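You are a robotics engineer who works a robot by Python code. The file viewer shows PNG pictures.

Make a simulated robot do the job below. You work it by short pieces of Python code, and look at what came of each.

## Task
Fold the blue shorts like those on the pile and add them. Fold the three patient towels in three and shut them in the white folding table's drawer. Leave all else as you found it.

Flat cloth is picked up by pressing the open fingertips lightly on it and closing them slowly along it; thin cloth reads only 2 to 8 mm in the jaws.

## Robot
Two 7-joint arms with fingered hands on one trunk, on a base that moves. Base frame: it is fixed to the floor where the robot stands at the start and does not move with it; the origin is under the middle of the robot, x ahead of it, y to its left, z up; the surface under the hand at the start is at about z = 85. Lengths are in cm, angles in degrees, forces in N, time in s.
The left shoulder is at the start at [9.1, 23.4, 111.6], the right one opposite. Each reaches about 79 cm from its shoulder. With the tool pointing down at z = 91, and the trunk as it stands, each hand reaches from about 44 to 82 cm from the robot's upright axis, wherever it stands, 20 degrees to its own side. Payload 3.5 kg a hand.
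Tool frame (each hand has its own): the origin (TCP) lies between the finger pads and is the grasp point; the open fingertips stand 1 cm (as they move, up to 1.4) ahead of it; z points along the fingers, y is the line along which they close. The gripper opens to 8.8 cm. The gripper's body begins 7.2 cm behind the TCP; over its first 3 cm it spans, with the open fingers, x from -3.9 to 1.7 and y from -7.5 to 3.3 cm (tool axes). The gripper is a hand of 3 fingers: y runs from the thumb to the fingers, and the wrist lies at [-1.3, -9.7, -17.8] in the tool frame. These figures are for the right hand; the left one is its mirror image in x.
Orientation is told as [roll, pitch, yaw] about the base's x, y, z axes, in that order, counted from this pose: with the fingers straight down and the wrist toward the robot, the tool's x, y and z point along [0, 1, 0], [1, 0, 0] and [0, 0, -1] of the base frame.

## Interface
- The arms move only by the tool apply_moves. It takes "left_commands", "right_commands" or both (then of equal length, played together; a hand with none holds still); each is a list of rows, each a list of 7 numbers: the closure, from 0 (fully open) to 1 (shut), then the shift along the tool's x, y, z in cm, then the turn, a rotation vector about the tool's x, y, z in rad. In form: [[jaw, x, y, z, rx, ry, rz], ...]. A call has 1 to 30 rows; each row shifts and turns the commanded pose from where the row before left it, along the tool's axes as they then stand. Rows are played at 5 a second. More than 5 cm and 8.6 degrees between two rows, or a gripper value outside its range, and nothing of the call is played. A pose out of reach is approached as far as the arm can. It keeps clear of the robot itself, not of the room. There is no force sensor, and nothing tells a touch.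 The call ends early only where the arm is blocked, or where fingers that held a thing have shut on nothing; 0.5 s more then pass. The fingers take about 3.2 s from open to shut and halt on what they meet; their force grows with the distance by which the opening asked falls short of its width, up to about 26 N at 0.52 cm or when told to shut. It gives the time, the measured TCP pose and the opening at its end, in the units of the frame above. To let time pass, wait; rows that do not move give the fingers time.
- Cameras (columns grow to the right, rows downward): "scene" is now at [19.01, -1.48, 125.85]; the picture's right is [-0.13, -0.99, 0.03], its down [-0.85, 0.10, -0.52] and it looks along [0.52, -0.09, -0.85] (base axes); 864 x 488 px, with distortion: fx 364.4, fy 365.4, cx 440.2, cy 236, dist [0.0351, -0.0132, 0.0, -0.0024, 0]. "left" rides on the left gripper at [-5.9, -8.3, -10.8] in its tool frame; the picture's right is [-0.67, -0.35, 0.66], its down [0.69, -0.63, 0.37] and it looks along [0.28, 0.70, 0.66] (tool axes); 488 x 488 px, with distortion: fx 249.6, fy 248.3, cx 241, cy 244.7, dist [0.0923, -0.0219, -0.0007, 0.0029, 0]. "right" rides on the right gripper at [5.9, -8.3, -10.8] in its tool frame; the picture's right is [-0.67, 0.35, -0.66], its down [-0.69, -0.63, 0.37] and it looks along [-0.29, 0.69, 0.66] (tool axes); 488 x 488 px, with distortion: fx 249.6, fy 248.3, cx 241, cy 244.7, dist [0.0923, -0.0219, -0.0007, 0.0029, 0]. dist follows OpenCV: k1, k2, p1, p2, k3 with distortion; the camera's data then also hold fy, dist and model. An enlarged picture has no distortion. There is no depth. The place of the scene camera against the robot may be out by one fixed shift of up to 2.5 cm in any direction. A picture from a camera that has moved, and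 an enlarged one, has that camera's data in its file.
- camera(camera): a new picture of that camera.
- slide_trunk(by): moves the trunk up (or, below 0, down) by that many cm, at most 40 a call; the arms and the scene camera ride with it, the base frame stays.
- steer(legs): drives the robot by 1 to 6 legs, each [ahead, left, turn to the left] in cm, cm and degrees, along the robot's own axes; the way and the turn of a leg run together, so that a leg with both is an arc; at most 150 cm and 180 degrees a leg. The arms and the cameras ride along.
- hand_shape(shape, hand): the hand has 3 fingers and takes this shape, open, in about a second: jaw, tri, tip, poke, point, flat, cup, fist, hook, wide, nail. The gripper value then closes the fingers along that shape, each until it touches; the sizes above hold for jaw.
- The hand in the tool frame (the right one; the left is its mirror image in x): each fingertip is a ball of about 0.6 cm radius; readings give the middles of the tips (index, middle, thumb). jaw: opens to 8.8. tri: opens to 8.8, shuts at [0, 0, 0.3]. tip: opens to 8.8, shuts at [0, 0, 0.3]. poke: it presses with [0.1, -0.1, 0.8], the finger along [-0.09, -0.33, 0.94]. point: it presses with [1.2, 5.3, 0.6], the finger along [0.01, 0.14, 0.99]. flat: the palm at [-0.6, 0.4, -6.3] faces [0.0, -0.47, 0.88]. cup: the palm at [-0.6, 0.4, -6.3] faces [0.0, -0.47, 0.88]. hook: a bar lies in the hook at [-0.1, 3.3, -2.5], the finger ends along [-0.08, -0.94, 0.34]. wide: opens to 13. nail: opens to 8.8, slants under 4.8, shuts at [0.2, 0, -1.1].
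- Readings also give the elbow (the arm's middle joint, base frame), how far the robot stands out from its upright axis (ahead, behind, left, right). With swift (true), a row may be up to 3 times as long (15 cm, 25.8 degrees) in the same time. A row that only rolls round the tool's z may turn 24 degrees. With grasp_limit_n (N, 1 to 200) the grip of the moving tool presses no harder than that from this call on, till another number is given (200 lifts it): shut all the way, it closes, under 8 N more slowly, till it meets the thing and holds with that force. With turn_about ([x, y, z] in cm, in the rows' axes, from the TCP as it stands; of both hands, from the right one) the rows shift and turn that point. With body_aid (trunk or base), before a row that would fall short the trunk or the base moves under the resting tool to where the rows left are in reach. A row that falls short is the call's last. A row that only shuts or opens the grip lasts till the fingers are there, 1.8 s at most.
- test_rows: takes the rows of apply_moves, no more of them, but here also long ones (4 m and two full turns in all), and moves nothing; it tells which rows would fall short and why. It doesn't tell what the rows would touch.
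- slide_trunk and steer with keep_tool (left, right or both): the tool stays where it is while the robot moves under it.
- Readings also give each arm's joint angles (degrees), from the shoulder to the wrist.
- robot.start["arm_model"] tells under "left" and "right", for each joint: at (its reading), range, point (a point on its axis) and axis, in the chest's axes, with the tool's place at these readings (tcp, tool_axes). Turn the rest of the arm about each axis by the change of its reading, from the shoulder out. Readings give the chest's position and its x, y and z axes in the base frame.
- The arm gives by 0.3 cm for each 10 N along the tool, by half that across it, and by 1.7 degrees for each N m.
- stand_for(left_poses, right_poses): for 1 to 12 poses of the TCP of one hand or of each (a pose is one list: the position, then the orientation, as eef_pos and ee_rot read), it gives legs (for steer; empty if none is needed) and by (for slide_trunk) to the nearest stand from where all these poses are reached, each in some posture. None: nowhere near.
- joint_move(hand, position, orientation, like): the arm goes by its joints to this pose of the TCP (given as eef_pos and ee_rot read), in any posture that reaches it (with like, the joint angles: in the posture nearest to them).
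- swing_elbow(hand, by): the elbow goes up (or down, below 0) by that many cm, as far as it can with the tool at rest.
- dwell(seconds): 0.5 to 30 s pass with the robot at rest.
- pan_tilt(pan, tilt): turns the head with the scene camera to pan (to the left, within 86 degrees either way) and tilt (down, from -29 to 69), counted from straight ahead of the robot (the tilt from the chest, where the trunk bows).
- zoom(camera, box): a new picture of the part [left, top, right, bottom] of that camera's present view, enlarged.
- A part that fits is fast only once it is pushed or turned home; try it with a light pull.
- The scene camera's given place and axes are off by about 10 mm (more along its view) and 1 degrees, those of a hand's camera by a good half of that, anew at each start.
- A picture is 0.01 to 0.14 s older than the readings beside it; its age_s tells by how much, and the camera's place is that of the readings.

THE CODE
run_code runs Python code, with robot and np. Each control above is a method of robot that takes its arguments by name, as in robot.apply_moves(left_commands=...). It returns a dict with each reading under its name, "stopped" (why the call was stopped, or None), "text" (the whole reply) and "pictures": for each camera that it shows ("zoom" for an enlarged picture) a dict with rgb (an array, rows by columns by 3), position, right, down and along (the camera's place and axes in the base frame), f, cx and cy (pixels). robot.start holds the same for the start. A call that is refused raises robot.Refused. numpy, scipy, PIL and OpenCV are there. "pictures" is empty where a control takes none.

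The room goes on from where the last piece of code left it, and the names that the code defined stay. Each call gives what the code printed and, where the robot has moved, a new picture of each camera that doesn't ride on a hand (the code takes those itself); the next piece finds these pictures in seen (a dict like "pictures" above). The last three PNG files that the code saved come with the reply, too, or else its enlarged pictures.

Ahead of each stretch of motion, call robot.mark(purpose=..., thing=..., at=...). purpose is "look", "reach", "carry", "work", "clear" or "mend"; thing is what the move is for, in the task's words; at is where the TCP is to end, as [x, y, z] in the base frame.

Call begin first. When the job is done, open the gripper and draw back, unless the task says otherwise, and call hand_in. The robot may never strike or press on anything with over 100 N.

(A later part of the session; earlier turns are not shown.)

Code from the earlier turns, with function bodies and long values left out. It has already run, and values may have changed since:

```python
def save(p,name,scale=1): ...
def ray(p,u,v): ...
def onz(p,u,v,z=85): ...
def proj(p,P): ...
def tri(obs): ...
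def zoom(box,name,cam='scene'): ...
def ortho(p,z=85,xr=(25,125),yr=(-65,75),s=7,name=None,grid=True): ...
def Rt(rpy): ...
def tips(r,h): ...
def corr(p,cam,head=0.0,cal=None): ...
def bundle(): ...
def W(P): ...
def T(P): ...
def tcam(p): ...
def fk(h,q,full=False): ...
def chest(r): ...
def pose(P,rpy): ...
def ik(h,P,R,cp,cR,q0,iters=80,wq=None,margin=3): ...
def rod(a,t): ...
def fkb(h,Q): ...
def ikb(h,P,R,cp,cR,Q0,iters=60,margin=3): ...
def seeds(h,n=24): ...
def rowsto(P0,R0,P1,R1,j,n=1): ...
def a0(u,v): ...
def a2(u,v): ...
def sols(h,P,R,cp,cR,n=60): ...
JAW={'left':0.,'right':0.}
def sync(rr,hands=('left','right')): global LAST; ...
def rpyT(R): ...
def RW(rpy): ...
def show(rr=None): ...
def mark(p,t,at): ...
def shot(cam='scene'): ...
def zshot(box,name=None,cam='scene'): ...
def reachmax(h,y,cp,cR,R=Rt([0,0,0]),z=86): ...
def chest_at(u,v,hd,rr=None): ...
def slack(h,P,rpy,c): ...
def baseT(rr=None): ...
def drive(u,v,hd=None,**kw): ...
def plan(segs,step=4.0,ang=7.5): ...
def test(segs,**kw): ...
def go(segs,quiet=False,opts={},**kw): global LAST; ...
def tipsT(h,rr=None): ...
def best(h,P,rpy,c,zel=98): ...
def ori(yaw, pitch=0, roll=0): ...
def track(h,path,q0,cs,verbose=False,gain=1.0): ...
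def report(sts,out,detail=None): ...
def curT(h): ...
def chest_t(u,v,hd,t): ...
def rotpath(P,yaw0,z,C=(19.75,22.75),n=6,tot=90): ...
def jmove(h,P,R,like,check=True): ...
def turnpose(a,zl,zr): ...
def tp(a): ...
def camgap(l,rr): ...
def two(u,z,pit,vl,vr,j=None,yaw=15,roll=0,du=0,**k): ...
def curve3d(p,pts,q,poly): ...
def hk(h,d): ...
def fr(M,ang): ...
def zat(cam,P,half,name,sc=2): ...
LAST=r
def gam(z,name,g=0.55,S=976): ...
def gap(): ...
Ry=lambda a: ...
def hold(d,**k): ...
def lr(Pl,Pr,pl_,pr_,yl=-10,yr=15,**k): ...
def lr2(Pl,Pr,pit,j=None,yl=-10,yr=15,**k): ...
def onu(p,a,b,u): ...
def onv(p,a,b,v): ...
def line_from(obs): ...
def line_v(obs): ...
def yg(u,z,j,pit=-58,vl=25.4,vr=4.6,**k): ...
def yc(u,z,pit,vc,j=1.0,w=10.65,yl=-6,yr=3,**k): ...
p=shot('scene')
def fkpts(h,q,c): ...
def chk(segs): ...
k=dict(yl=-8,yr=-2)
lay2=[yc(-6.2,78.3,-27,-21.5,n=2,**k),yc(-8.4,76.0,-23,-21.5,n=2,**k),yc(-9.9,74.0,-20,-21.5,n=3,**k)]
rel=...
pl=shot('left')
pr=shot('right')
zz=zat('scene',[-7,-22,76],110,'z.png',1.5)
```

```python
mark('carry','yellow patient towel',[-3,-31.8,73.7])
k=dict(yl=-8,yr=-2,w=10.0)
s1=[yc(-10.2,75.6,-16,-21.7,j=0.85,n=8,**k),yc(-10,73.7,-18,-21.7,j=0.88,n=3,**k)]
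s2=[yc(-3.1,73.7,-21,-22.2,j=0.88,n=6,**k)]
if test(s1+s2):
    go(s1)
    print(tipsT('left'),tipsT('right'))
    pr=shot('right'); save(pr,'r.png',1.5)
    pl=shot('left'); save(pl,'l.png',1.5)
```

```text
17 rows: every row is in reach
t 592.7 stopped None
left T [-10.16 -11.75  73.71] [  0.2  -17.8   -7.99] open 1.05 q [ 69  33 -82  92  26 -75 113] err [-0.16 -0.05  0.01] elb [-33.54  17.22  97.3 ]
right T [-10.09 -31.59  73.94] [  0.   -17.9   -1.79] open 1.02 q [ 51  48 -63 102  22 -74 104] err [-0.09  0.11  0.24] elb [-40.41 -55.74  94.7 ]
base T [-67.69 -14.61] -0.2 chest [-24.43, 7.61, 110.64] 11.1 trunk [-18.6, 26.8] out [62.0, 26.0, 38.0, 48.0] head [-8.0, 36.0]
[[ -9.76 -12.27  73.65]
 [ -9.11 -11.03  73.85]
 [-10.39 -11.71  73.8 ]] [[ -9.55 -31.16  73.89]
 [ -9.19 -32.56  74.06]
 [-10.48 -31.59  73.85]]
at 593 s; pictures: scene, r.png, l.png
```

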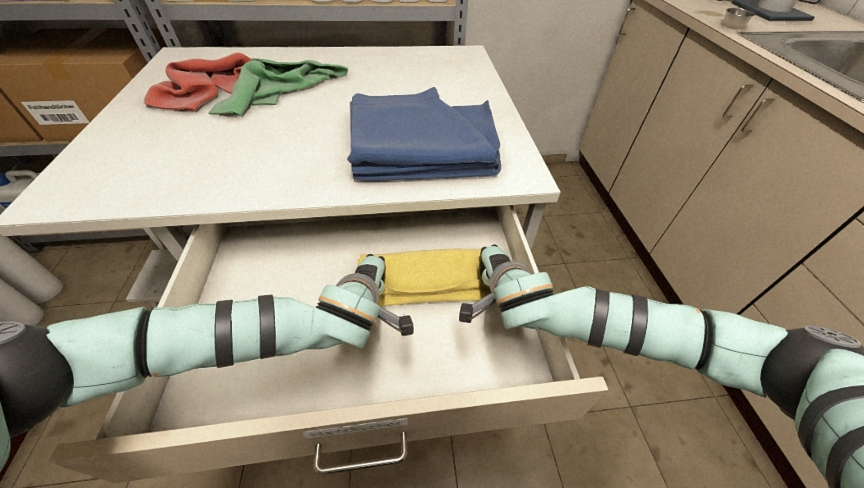

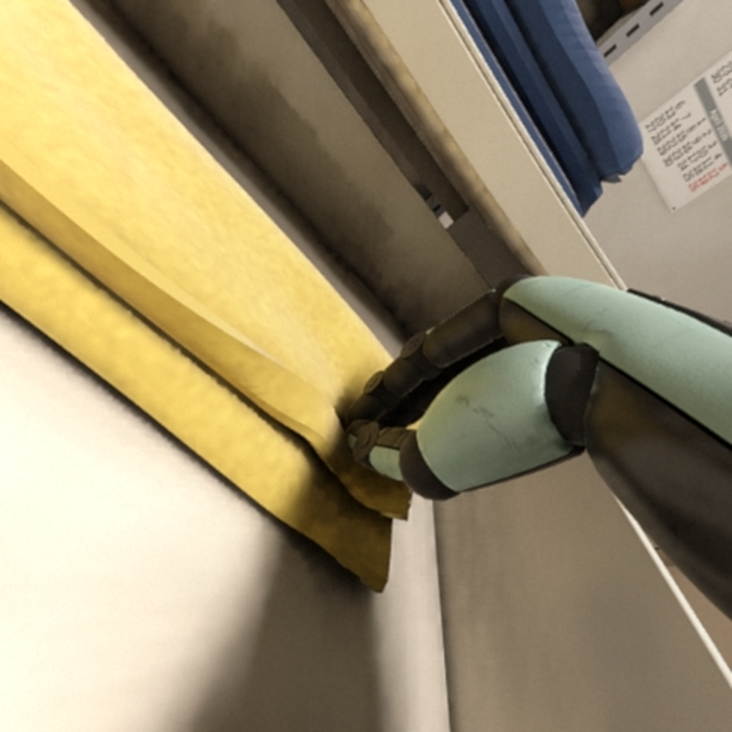

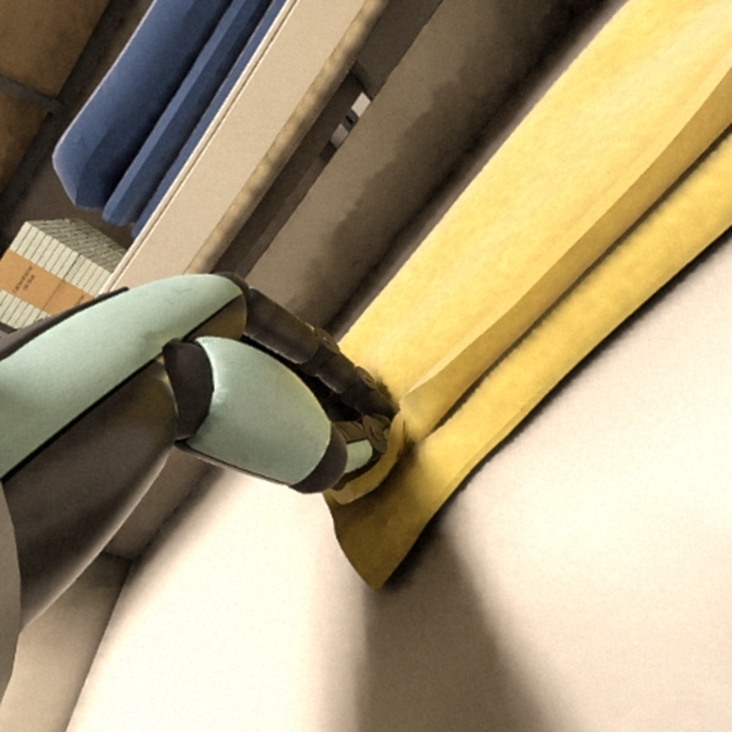

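```python
s2=[yc(-3.1,73.85,-21,-22.2,j=0.88,n=6,**k),yc(-3.6,75.2,-21,-22.2,j=0.88,n=2,**k),yc(-7,79,-20,-22.2,j=0.8,n=2,**k)]
go(s2)
pr=shot('right'); save(pr,'r.png',1.5)
pl=shot('left'); save(pl,'l.png',1.5)
zz=zat('scene',[0,-22,74],80,'z.png',1.5)
```

```text
t 595.9 stopped None
left T [ -7.15 -12.34  79.05] [ -0.   -19.9   -7.99] open 1.83 q [ 74  34 -79  92  31 -75 110] err [-0.15 -0.14  0.05] elb [-32.21  16.99 100.1 ]
right T [ -7.12 -32.14  78.99] [  0.   -20.    -1.79] open 1.74 q [ 56  50 -62 102  27 -74 102] err [-0.12  0.06 -0.01] elb [-38.8  -56.19  97.6 ]
base T [-67.69 -14.61] -0.2 chest [-24.33, 7.55, 110.68] 11.2 trunk [-18.6, 26.8] out [65.0, 26.0, 38.0, 48.0] head [-8.0, 36.0]
at 596 s; pictures: scene, r.png, l.png, z.png
```

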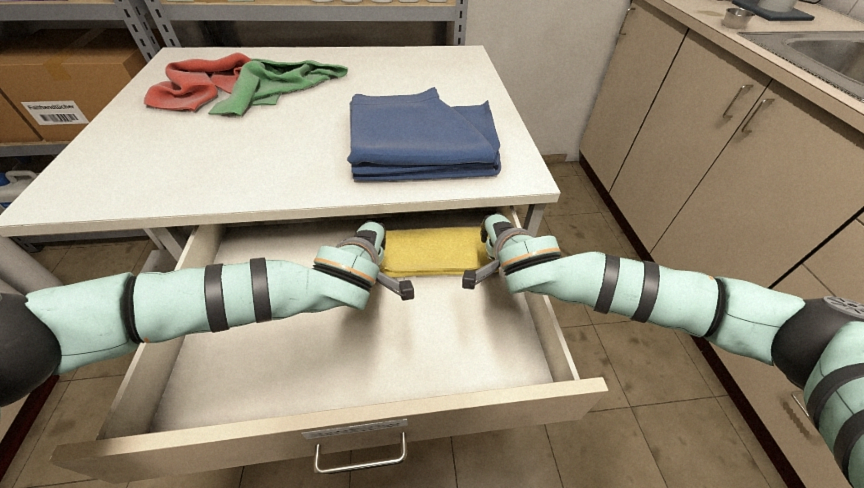

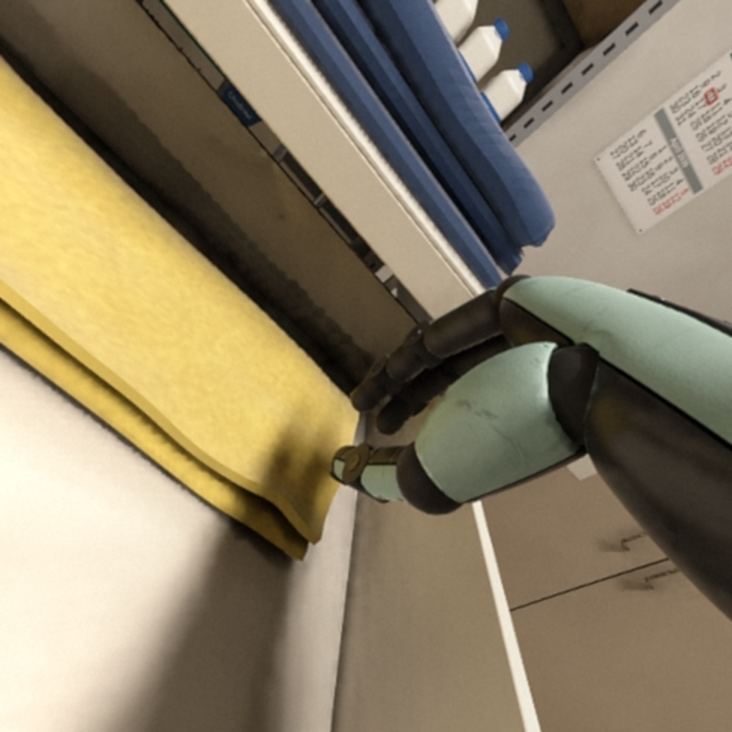

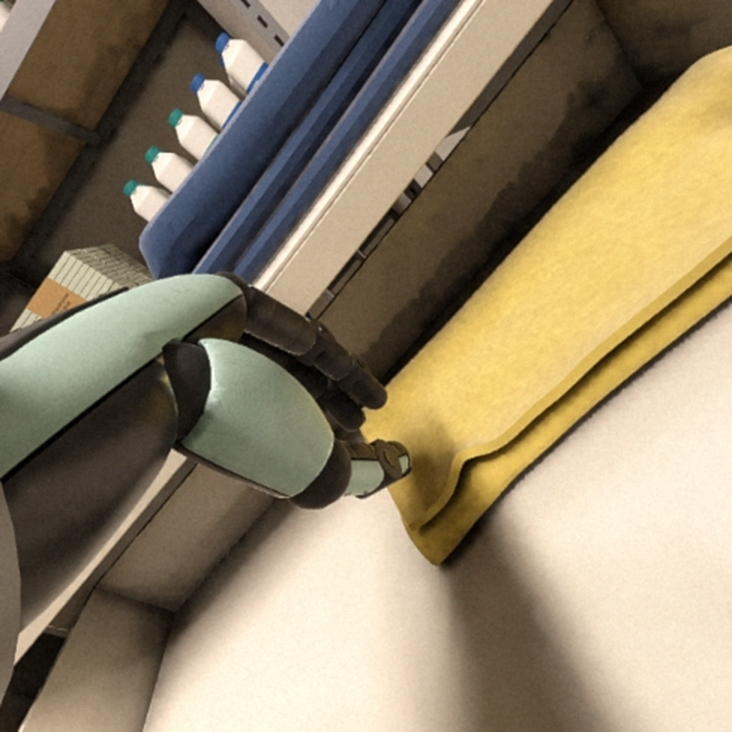

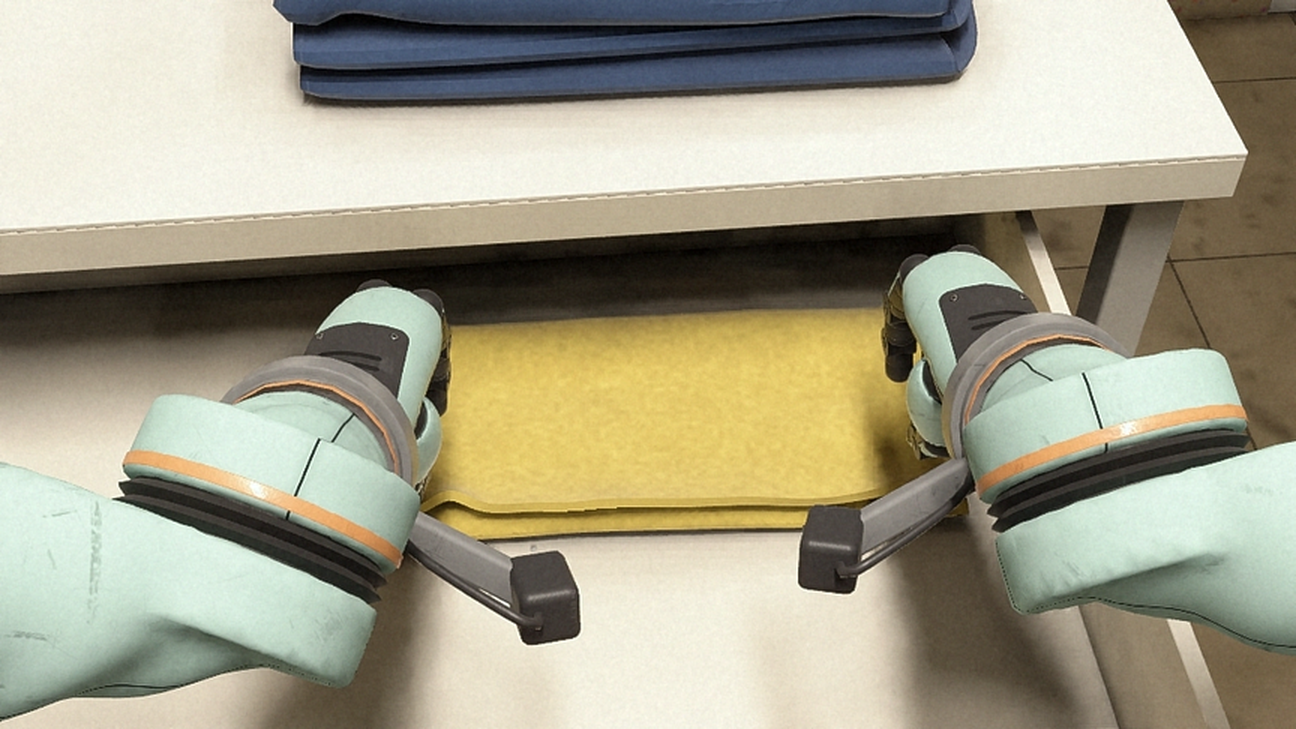

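```python
mark('clear','yellow patient towel',[-12,-31,93])
s=[dict(l=([-9,-10,88],ori(-8,-24),0.8),r=([-9,-32,87],ori(0,-26),0.9),n=3),dict(l=([-8,3,99],ori(-10,-25),0.6),r=([-13,-31,92],ori(0,-45),1.0),n=4)]
if test(s):
    go(s,quiet=True)
    p=shot('scene');ortho(p,72.8,(-36,12),(-42,24),14,'o.png')
    mark('reach','drawer',[-38,-17.5,76])
    rr=drive(-75,0);show(rr)
    p=shot('scene');save(p,'s.png',1.5)
```

```text
8 rows: every row is in reach
t 600.0 stopped None
left T [-15.51  17.68  99.01] [ -0.2  -25.    -9.89] open 3.53 q [ 82  73 -67 119  51 -67  94] err [0. 0. 0.] elb [-46.65  46.26 113.  ]
right T [-20.44 -16.13  92.  ] [  0.2  -44.8    0.01] open 0.0 q [ 50  57 -57 130   9 -92 113] err [0. 0. 0.] elb [-49.07 -44.78  98.  ]
base T [-75.25   0.09] 0.2 chest [-27.15, 23.79, 110.67] 11.1 trunk [-18.6, 26.9] out [64.0, 25.0, 53.0, 52.0] head [-8.0, 36.0]
at 600 s; pictures: scene, o.png, s.png
```

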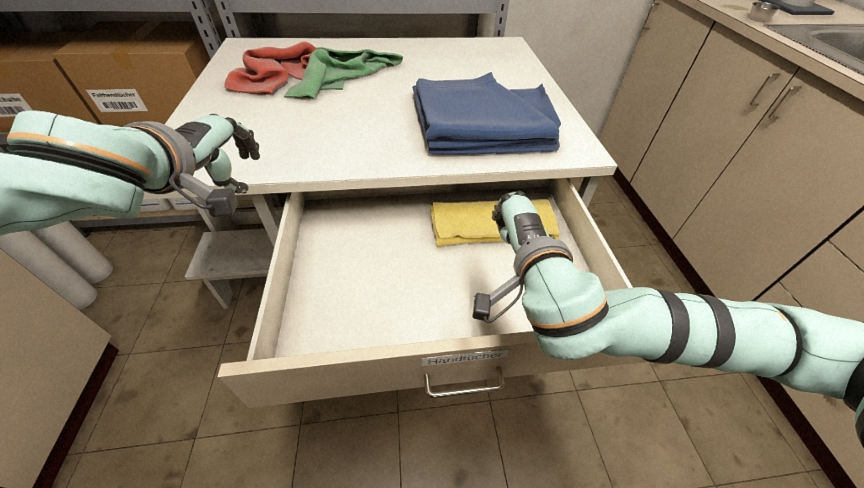

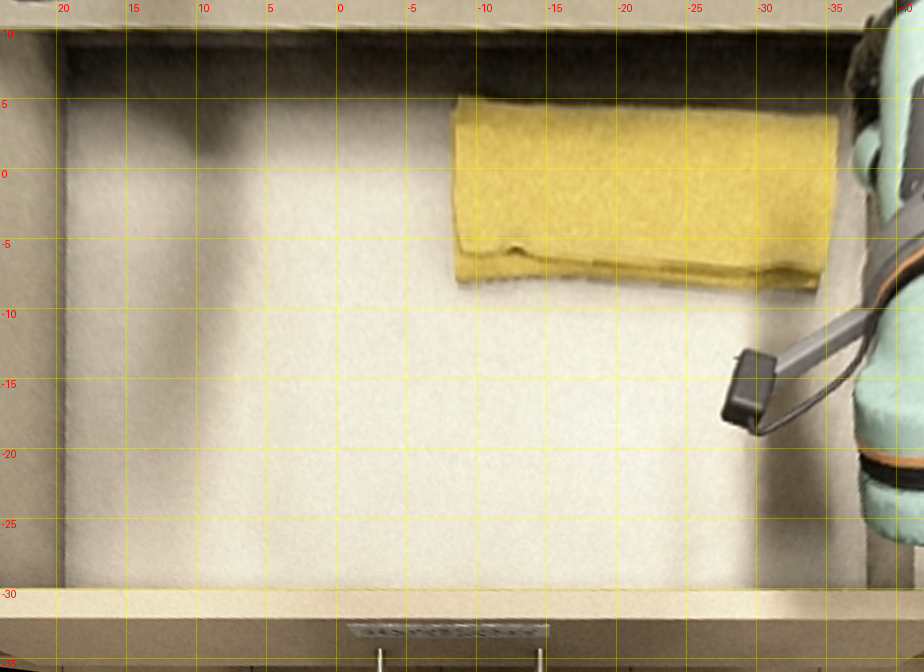

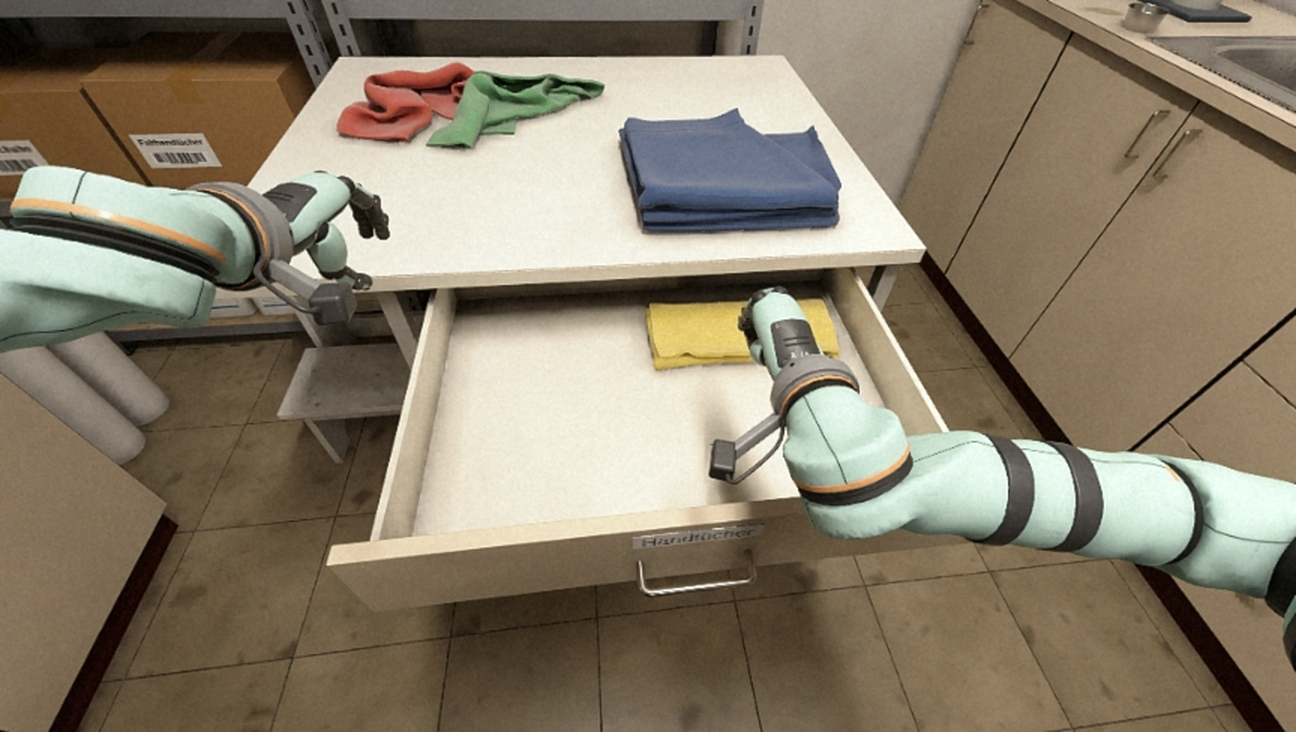

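```python
print('face',np.round(onz(p,800/1.5,516/1.5,81.5),1),np.round(onz(p,328/1.5,565/1.5,81.5),1),'bar',np.round(onz(p,700/1.5,586/1.5,75.1),1))
JAW['right']=1.0
s=[dict(r=([-30,-17.5,88.5],ori(0,-54),1.0),n=3),dict(r=([-38,-17.8,85],ori(-2,-57),1.0),n=3),dict(r=([-37.7,-17.8,76.5],ori(0,-58),1.0),n=3)]
s2=[dict(r=([-34,-17.8,76],ori(0,-60),1.0),n=4),dict(r=([-20,-17.8,75.6],ori(0,-66),1.0),n=6),dict(r=([0,-17.8,75.5],ori(0,-69),1.0),n=9)]
s3=[dict(r=([3.2,-17.8,75.5],ori(0,-69),1.0),n=4)]
chk(s+s2+s3)
if test(s+s2+s3):
    go(s,quiet=True)
    if not LAST['stopped']:
        mark('work','drawer',[3,-17.8,75.5])
        go(s2)
        zat('scene',[2,-14,78],70,'z.png',1.5)
        pr=shot('right'); save(pr,'r.png',1.5)
```

```text
face [-35.1 -18.8  81.5] [-34.8  22.7  81.5] bar [-38.1  -9.3  75.1]
r [-20.4 -16.1  92. ] e0.0 m15 elb [-49. -45.  98.] wr [-40. -17.  98.]
r [-30.  -17.5  88.5] e0.0 m5 elb [-56. -47.  94.] wr [-50. -19.  91.]
r [-38.  -17.8  85. ] e0.0 m4 elb [-61. -47.  91.] wr [-58. -18.  87.]
r [-37.7 -17.8  76.5] e0.0 m10 elb [-62. -45.  89.] wr [-58. -19.  78.]
r [-34.  -17.8  76. ] e0.0 m25 elb [-60. -44.  89.] wr [-54. -19.  77.]
r [-20.  -17.8  75.6] e0.0 m22 elb [-53. -40.  89.] wr [-40. -19.  74.]
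r [  0.  -17.8  75.5] e2.8 m1 elb [-43. -20.  92.] wr [-21. -19.  74.]
r [  3.2 -17.8  75.5] e5.0 m1 elb [-42. -21.  93.] wr [-19. -20.  76.]
32 rows: right hand would fall short: row 14, 15, 16 (row 14: joint 7 at its end (1 is at the shoulder); short by 2.6 cm and 0.0 degrees; the last pose is in reach with the trunk moved by -10.0 cm; with body_aid the robot looks for a place from which the rows are in reach)
at 600 s; pictures: scene
```

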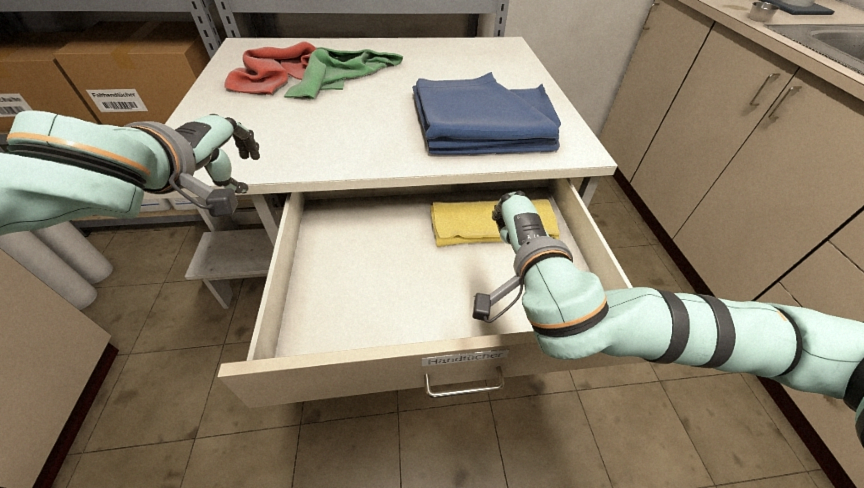

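```python
s2=[dict(r=([-34.5,-17.8,76],ori(0,-60),1.0),n=4),dict(r=([-16,-17.8,75.6],ori(0,-68),1.0),n=8)]
if test(s+s2):
    go(s,quiet=True)
    if not LAST['stopped']:
        mark('work','drawer',[3,-17.8,75.5])
        go(s2)
        if not LAST['stopped']:
            rr=robot.steer(legs=[[16.,0.,0.]]);sync(rr);show(rr);JAW['right']=1.0
        zat('scene',[2,-14,78],70,'z.png',1.5)
        pr=shot('right'); save(pr,'r.png',1.5)
```

```text
21 rows: every row is in reach
t 605.7 stopped None
left T [-15.5   17.67  99.01] [ -0.2  -25.    -9.89] open 3.53 q [ 82  73 -67 119  51 -67  94] err [ 0.02 -0.02  0.  ] elb [-46.65  46.26 113.  ]
right T [-16.   -17.74  75.63] [ -0.   -67.9    0.31] open 0.0 q [ 44  39 -75  82 -47 -86 155] err [-0.    0.06  0.03] elb [-50.32 -38.26  89.8 ]
base T [-75.24   0.08] 0.2 chest [-27.17, 23.8, 110.68] 11.1 trunk [-18.6, 26.9] out [64.0, 25.0, 53.0, 45.0] head [-8.0, 36.0]
t 611.7 stopped None
left T [ 0.38 17.69 99.06] [ -0.2  -25.    -9.89] open 3.53 q [ 82  73 -67 119  51 -67  94] err [0. 0. 0.] elb [-30.68  46.31 113.1 ]
right T [ -0.09 -17.71  75.67] [ -0.   -67.9    0.31] open 0.0 q [ 44  39 -75  82 -47 -86 155] err [0. 0. 0.] elb [-34.32 -38.31  89.8 ]
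base T [-59.11  -0.27] -0.1 chest [-11.94, 19.2, 110.69] 11.1 trunk [-18.6, 26.8] out [64.0, 26.0, 53.0, 45.0] head [-8.0, 36.0]
at 612 s; pictures: scene, z.png, r.png
```

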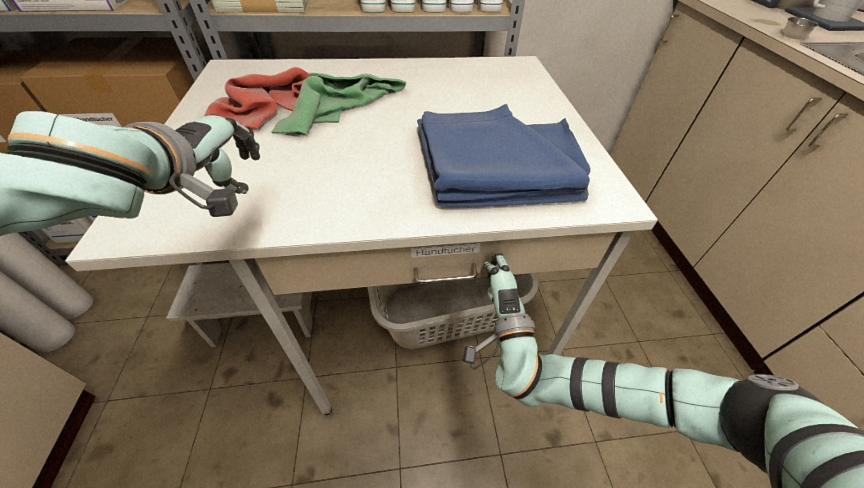

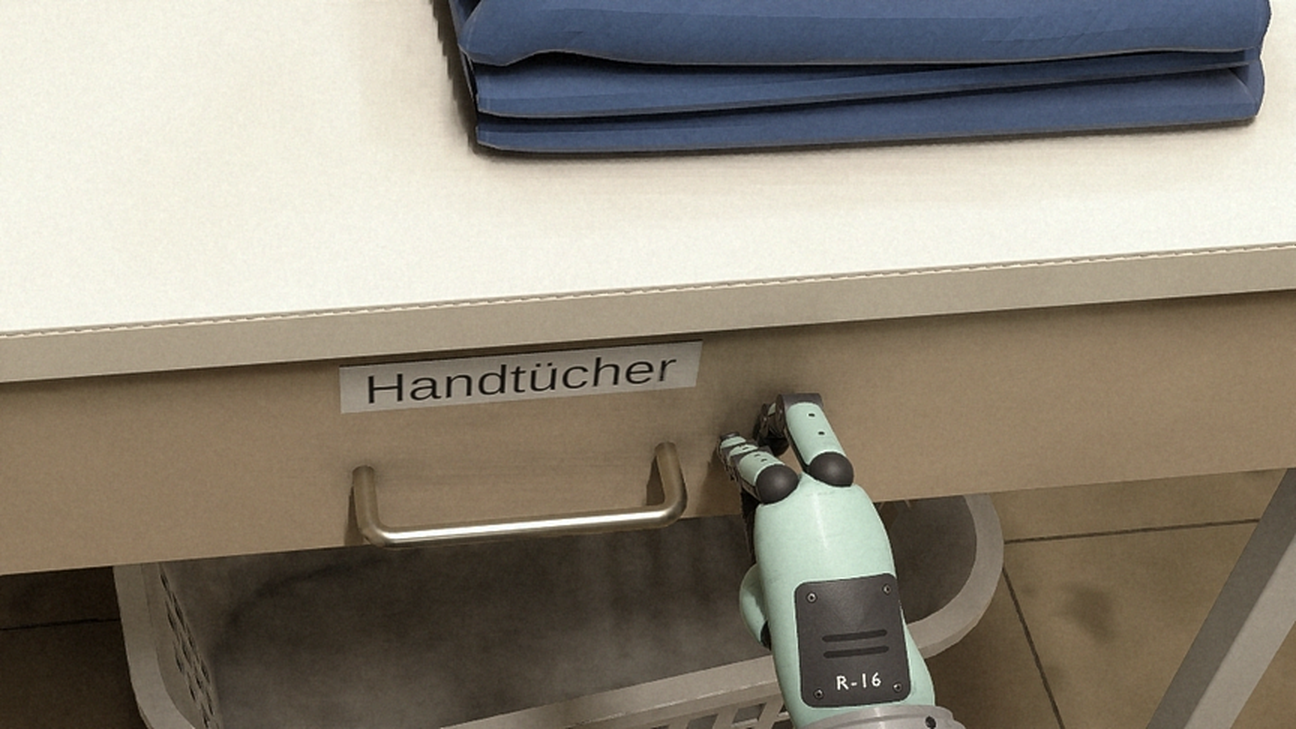

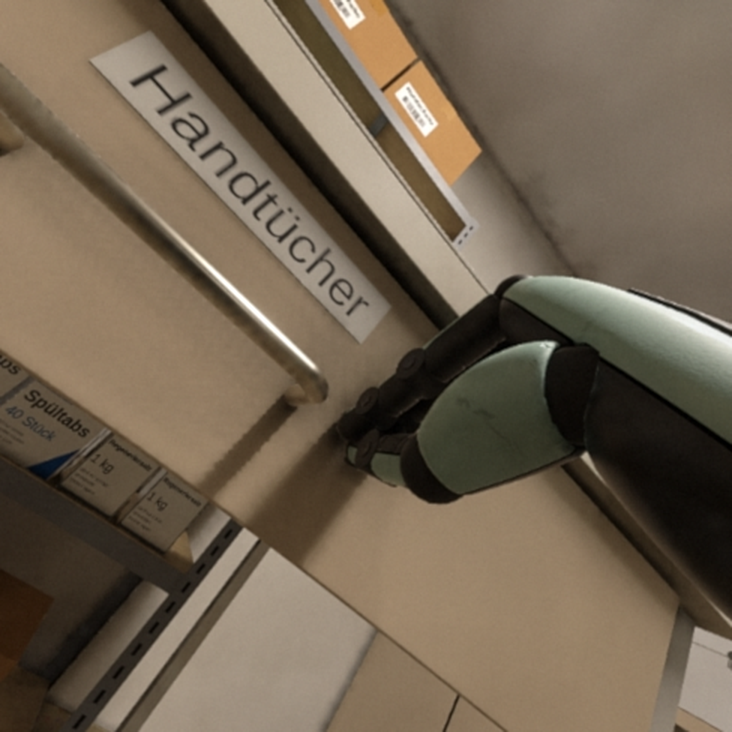

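```python
go([dict(r=([2.75,-17.75,75.6],None,1.0),n=4)])
zq=zat('scene',[2,-10,76],60,'z.png',1.5)
mark('clear','drawer',[-5,-10,98])
s=[dict(r=([-5,-17.5,77],ori(0,-62),1.0),n=3),dict(r=([-7,-16,88],ori(5,-45),0.9),n=4),dict(r=([-2,-8,99],ori(15,-20),0.6),n=5)]
if test(s): go(s)
```

```text
t 612.9 stopped None
left T [ 0.41 17.68 99.03] [ -0.2  -25.    -9.89] open 3.53 q [ 82  73 -67 119  51 -67  94] err [ 0.02 -0.   -0.03] elb [-30.68  46.31 113.  ]
right T [  2.59 -17.73  75.63] [ -0.   -67.9    0.21] open 0.0 q [ 46  37 -74  75 -47 -83 156] err [-0.16  0.02  0.03] elb [-33.05 -36.98  90.  ]
base T [-59.13  -0.26] -0.1 chest [-11.95, 19.2, 110.69] 11.1 trunk [-18.6, 26.8] out [64.0, 26.0, 53.0, 44.0] head [-8.0, 36.0]
12 rows: every row is in reach
t 615.9 stopped None
left T [ 0.43 17.66 99.03] [ -0.2  -25.    -9.89] open 3.53 q [ 82  73 -67 119  51 -67  94] err [ 0.05 -0.03 -0.03] elb [-30.68  46.31 113.1 ]
right T [-1.93 -8.03 98.95] [ -0.1  -20.    14.91] open 3.29 q [ 80  55 -57 118  61 -86  93] err [ 0.07 -0.03 -0.05] elb [-25.48 -40.22 108.8 ]
base T [-59.13  -0.26] -0.1 chest [-11.87, 19.15, 110.73] 11.1 trunk [-18.6, 26.8] out [64.0, 26.0, 53.0, 47.0] head [-8.0, 36.0]
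at 616 s; pictures: scene, z.png
```

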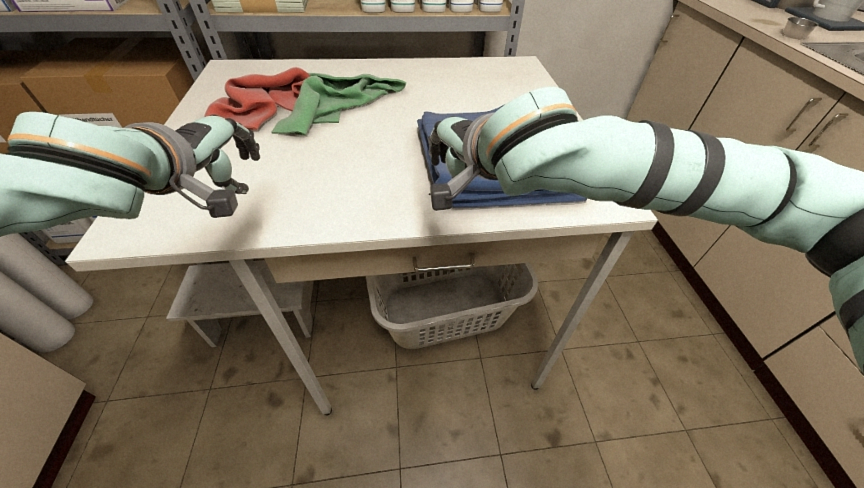

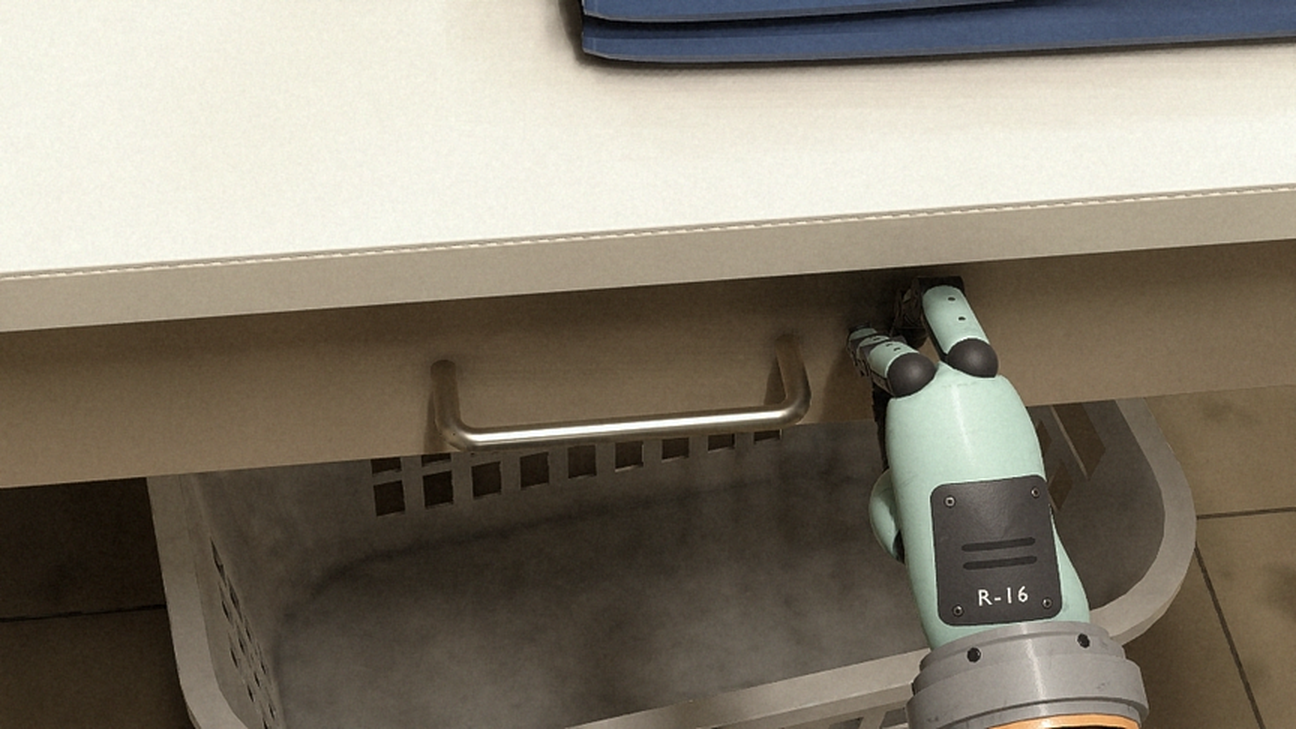

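```python
mark('reach','green patient towel',[23,7,99])
rr=drive(-35.5,15);show(rr)
rr=robot.pan_tilt(pan=2,tilt=30);sync(rr)
p=shot('scene');save(p,'s.png',1.5)
zg=zat('scene',[35,17,85.5],50,'z.png',1.5)
pl=shot('left'); save(pl,'l.png',1.5)
```

```text
t 618.5 stopped None
left T [23.8  32.83 99.05] [ -0.2  -25.    -9.89] open 3.53 q [ 82  73 -67 119  51 -67  94] err [0. 0. 0.] elb [ -7.27  61.47 113.1 ]
right T [21.4   7.16 98.98] [ -0.2  -20.1   14.91] open 3.29 q [ 80  55 -57 118  61 -86  93] err [0. 0. 0.] elb [ -2.08 -25.06 108.8 ]
base T [-36.22  14.91] 0.0 chest [14.92, 26.88, 110.73] 11.1 trunk [-18.7, 26.8] out [64.0, 26.0, 53.0, 47.0] head [-8.0, 36.0]
at 620 s; pictures: scene, s.png, z.png, l.png
```

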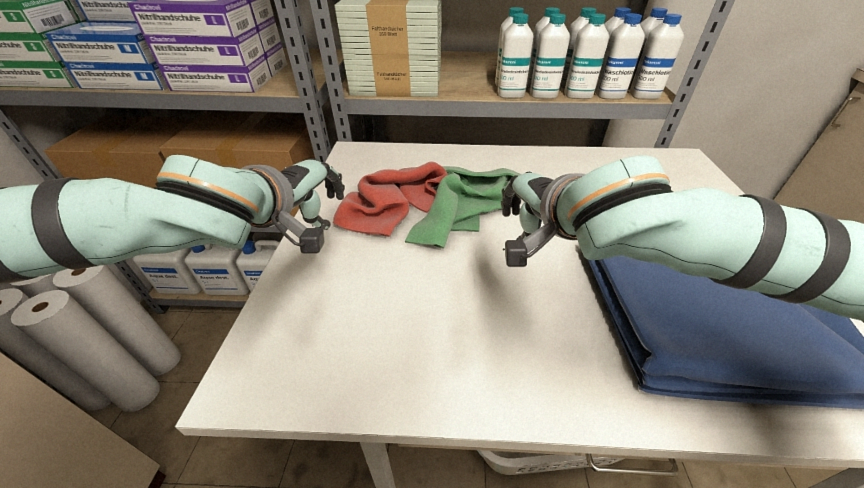

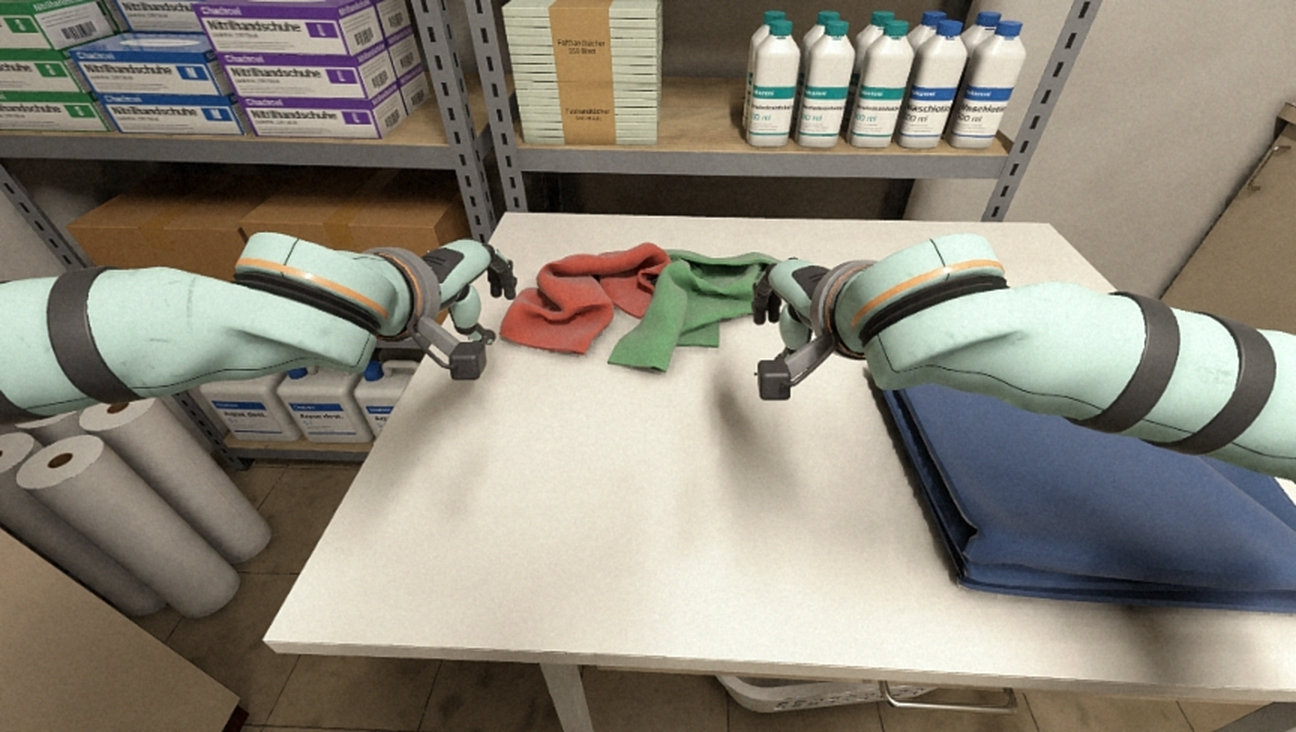

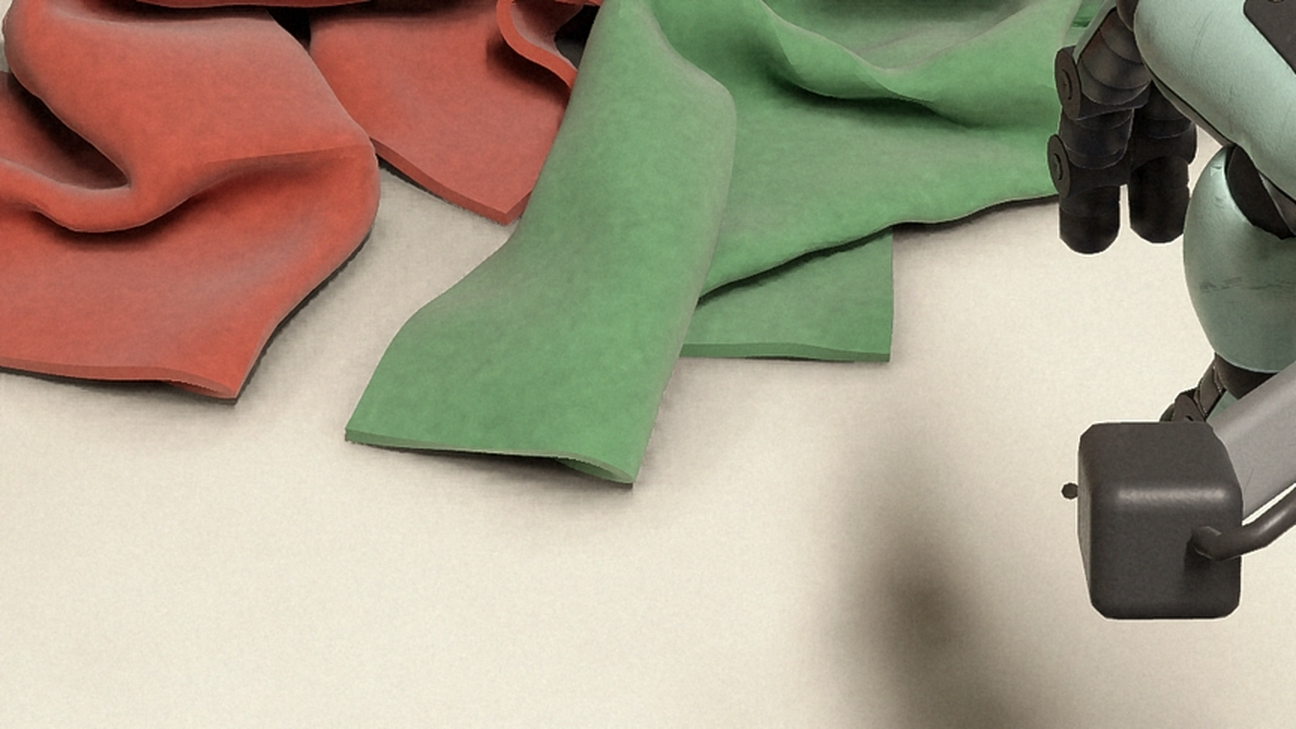

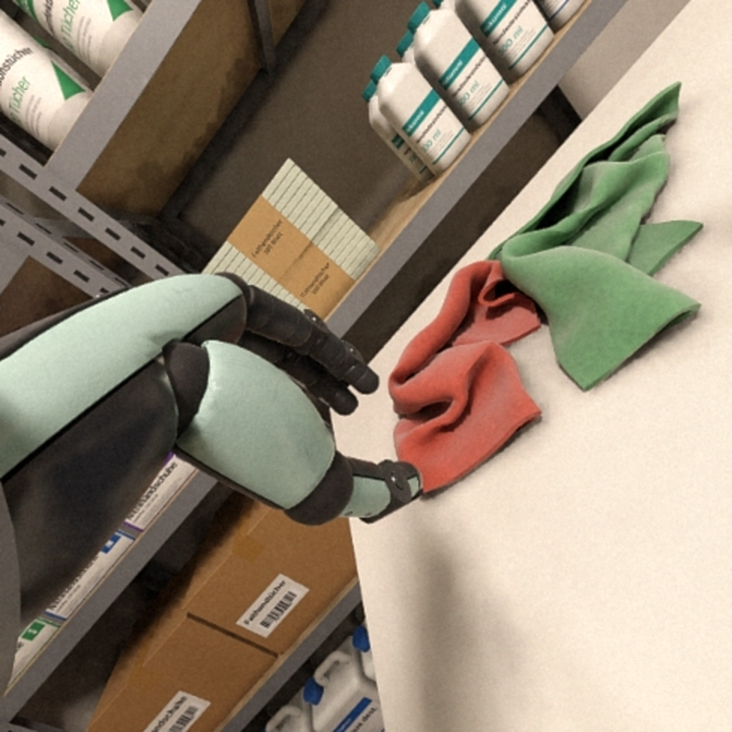

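```python
for n,(a,b),(c,d) in [('B',(346,432),(584,389)),('A',(889,354),(702,223))]:
    print(n,np.round(onz(zg,a/1.5,b/1.5,85.45),2),np.round(onz(pl,c/1.5,d/1.5,85.45),2),tri([(zg,a/1.5,b/1.5),(pl,c/1.5,d/1.5)]))
print([np.round(onz(zg,a/1.5,b/1.5,85.6),1) for a,b in [(892,232),(700,300),(685,348),(634,480),(237,395)]])
print(np.round(onz(p,264/1.5,640/1.5,85),1))
```

```text
B [32.28 24.43 85.45] [32.69 24.28 85.45] (array([32.14, 24.39, 85.76]), [np.float64(0.13752341872235868), np.float64(0.13752341872237808)])
A [35.87 10.81 85.45] [36.27 10.44 85.45] (array([35.65, 10.85, 85.79]), [np.float64(0.11456738321467458), np.float64(0.11456738321468718)])
[array([40.8, 10.6, 85.6]), array([37.7, 15.7, 85.6]), array([35.7, 16.1, 85.6]), array([30.7, 17.2, 85.6]), array([33.4, 27.3, 85.6])]
[-0.2 47.1 85. ]
at 620 s; pictures: none, as the robot has not moved
```

```python
mark('reach','green patient towel',[36.5,11.1,86])
s=[dict(r=([35.5,10.6,90],ori(35,-7),0.66),l=([29,28,95],ori(-25,-12),0.6),n=6),dict(r=([36.45,11.15,86.0],ori(35,-5),0.66),n=4)]
if test(s):
    go(s)
    print(tipsT('right'))
    pr=shot('right'); save(pr,'r.png',1.5)
    zat('scene',[35,14,85.5],50,'z.png',1.5)
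```

```text
10 rows: every row is in reach
t 622.6 stopped None
left T [29.05 27.94 94.97] [ -0.2  -11.9  -25.09] open 3.53 q [ 89  59 -74  93  76 -52  55] err [ 0.05 -0.06 -0.03] elb [ -2.18  55.71 112.7 ]
right T [36.49 11.24 86.18] [ 0.2  -4.8  35.21] open 3.01 q [ 85  24 -58  43  88 -54  12] err [0.04 0.09 0.18] elb [  2.47  -9.77 105.1 ]
base T [-36.23  14.91] 0.0 chest [14.91, 26.9, 110.73] 11.1 trunk [-18.7, 26.8] out [78.0, 26.0, 47.0, 32.0] head [2.1, 30.0]
[[37.9  12.86 86.04]
 [38.72 11.75 86.04]
 [34.7  10.   85.71]]
at 623 s; pictures: scene, r.png, z.png
```

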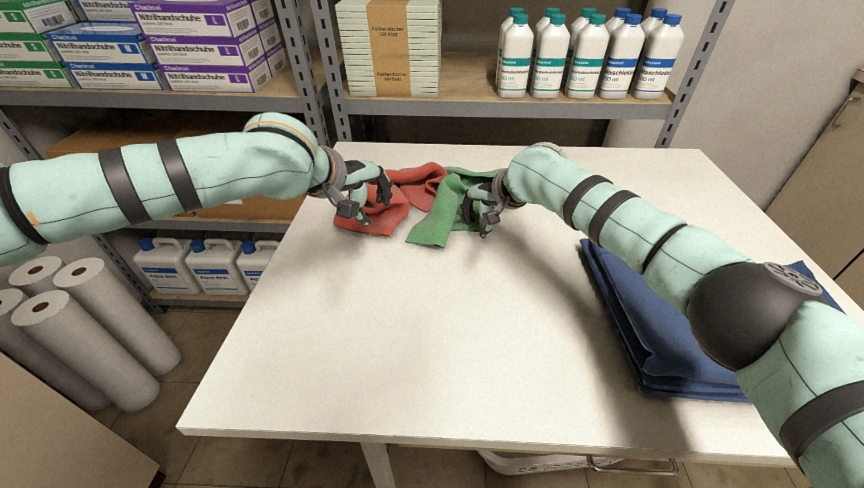

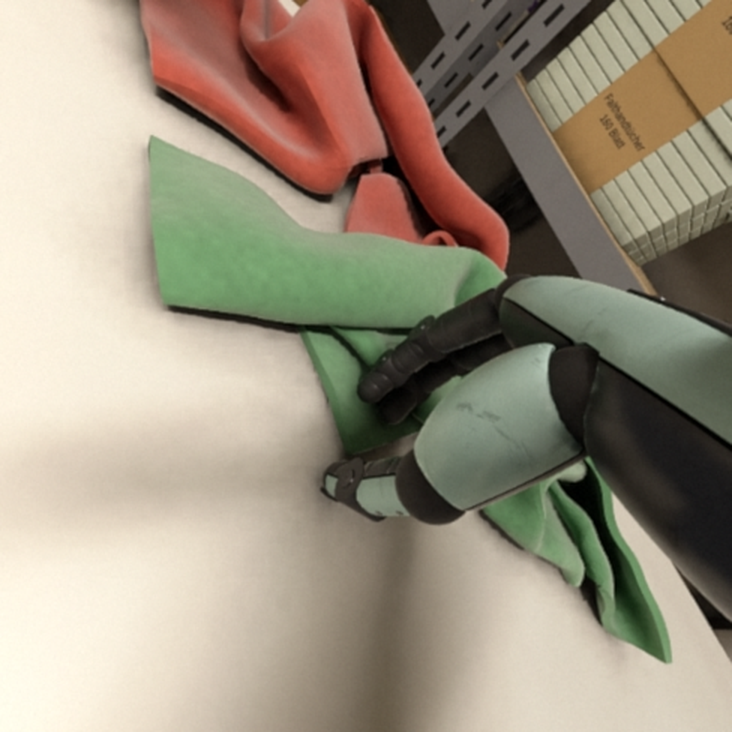

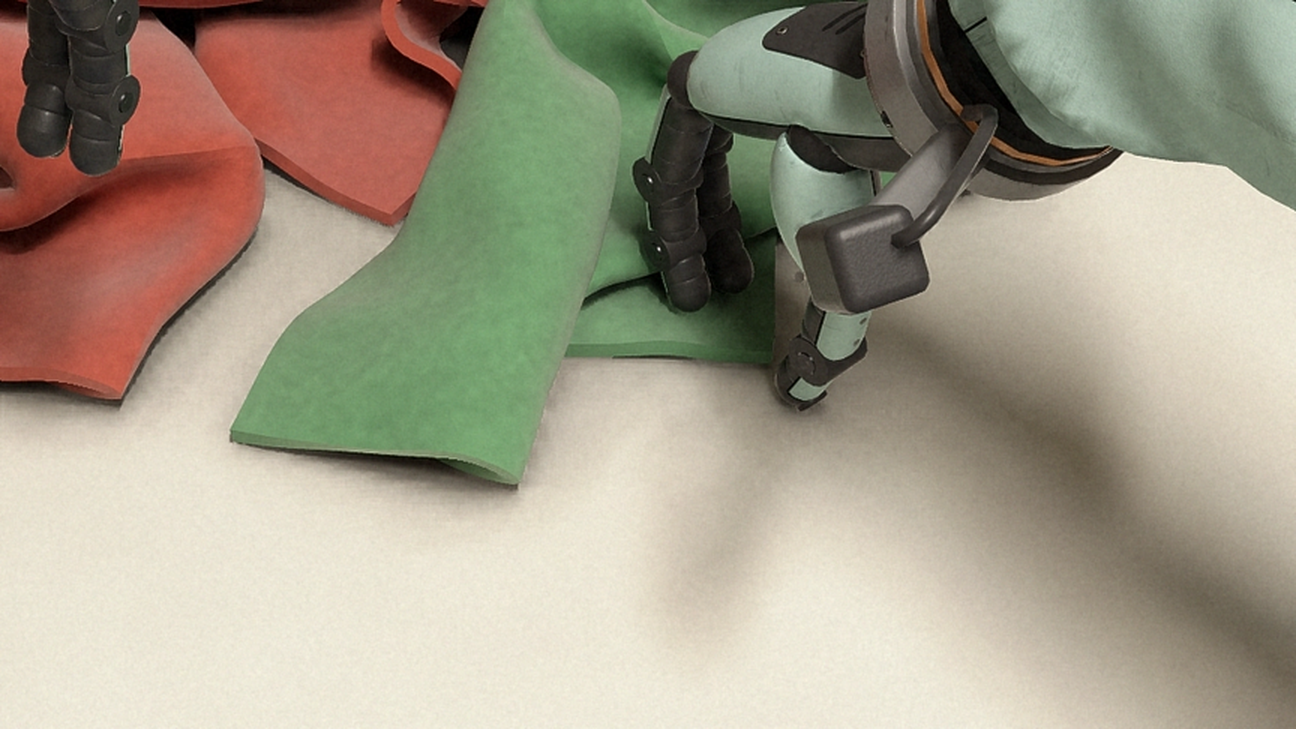

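```python
go([dict(r=([36.45,11.15,85.95],None,1.0),n=9),dict(r=(None,None,1.0),n=2)],opts=dict(grasp_limit_n=14),quiet=True)
print(LAST['right_opening'],LAST['stopped'])
mark('work','green patient towel',[33,8,89])
go([dict(r=([34.5,9.3,88.5],ori(33,-10),1.0),n=3)])
pr=shot('right'); save(pr,'r.png',1.5)
zat('scene',[35,14,85.5],50,'z.png',1.5)
```

```text
0.53 None
!!  time: 626.8
left_eef_pos: [77.95, 21.11, 94.96]
left_ee_rot: [-0.2, -11.9, -42.0]
left_opening: 3.53
left_shape: jaw
left_fingertips: [[-0.47, 2.41, 0.24], [0.93, 2.47, 0.33], [0.08, -2.44, 0.23]]
left_joint angles: [89.3, 59.3, -73.5, 93.4, 75.6, -51.8, 55.6]
left_elbow: [56.1, 56.8, 112.7]
right_eef_pos: [77.75, 1.68, 88.45]
right_ee_rot: [0.0, -9.9, 16.3]
right_opening: 0.0
right_shape: jaw
right_fingertips: [[0.51, 0.48, 0.38], [-0.91, 0.25, 0.3], [-0.09, -0.19, 0.23]]
right_joint angles: [82.2, 36.3, -62.0, 64.9, 79.6, -50.8, 28.2]
right_elbow: [38.7, -13.2, 105.5]
right joints allow a tu
t 626.8 stopped stopped in row 3 (right hand): the held thing left the tool; the commanded pose is now the measured one
left T [29.08 28.01 94.96] [ -0.2  -11.9  -25.09] open 3.53 q [ 89  59 -74  93  76 -52  56] err [ 0.08  0.01 -0.04] elb [ -2.21  55.8  112.7 ]
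right T [34.54  9.36 88.45] [ 0.   -9.9  33.21] open 0.0 q [ 82  36 -62  65  80 -51  28] err [ 0.04  0.06 -0.05] elb [  1.51 -16.23 105.5 ]
base T [-36.23  14.91] 0.0 chest [15.02, 26.86, 110.69] 11.2 trunk [-18.6, 26.8] out [74.0, 26.0, 48.0, 38.0] head [2.1, 30.0]
at 627 s; pictures: scene, r.png, z.png
```

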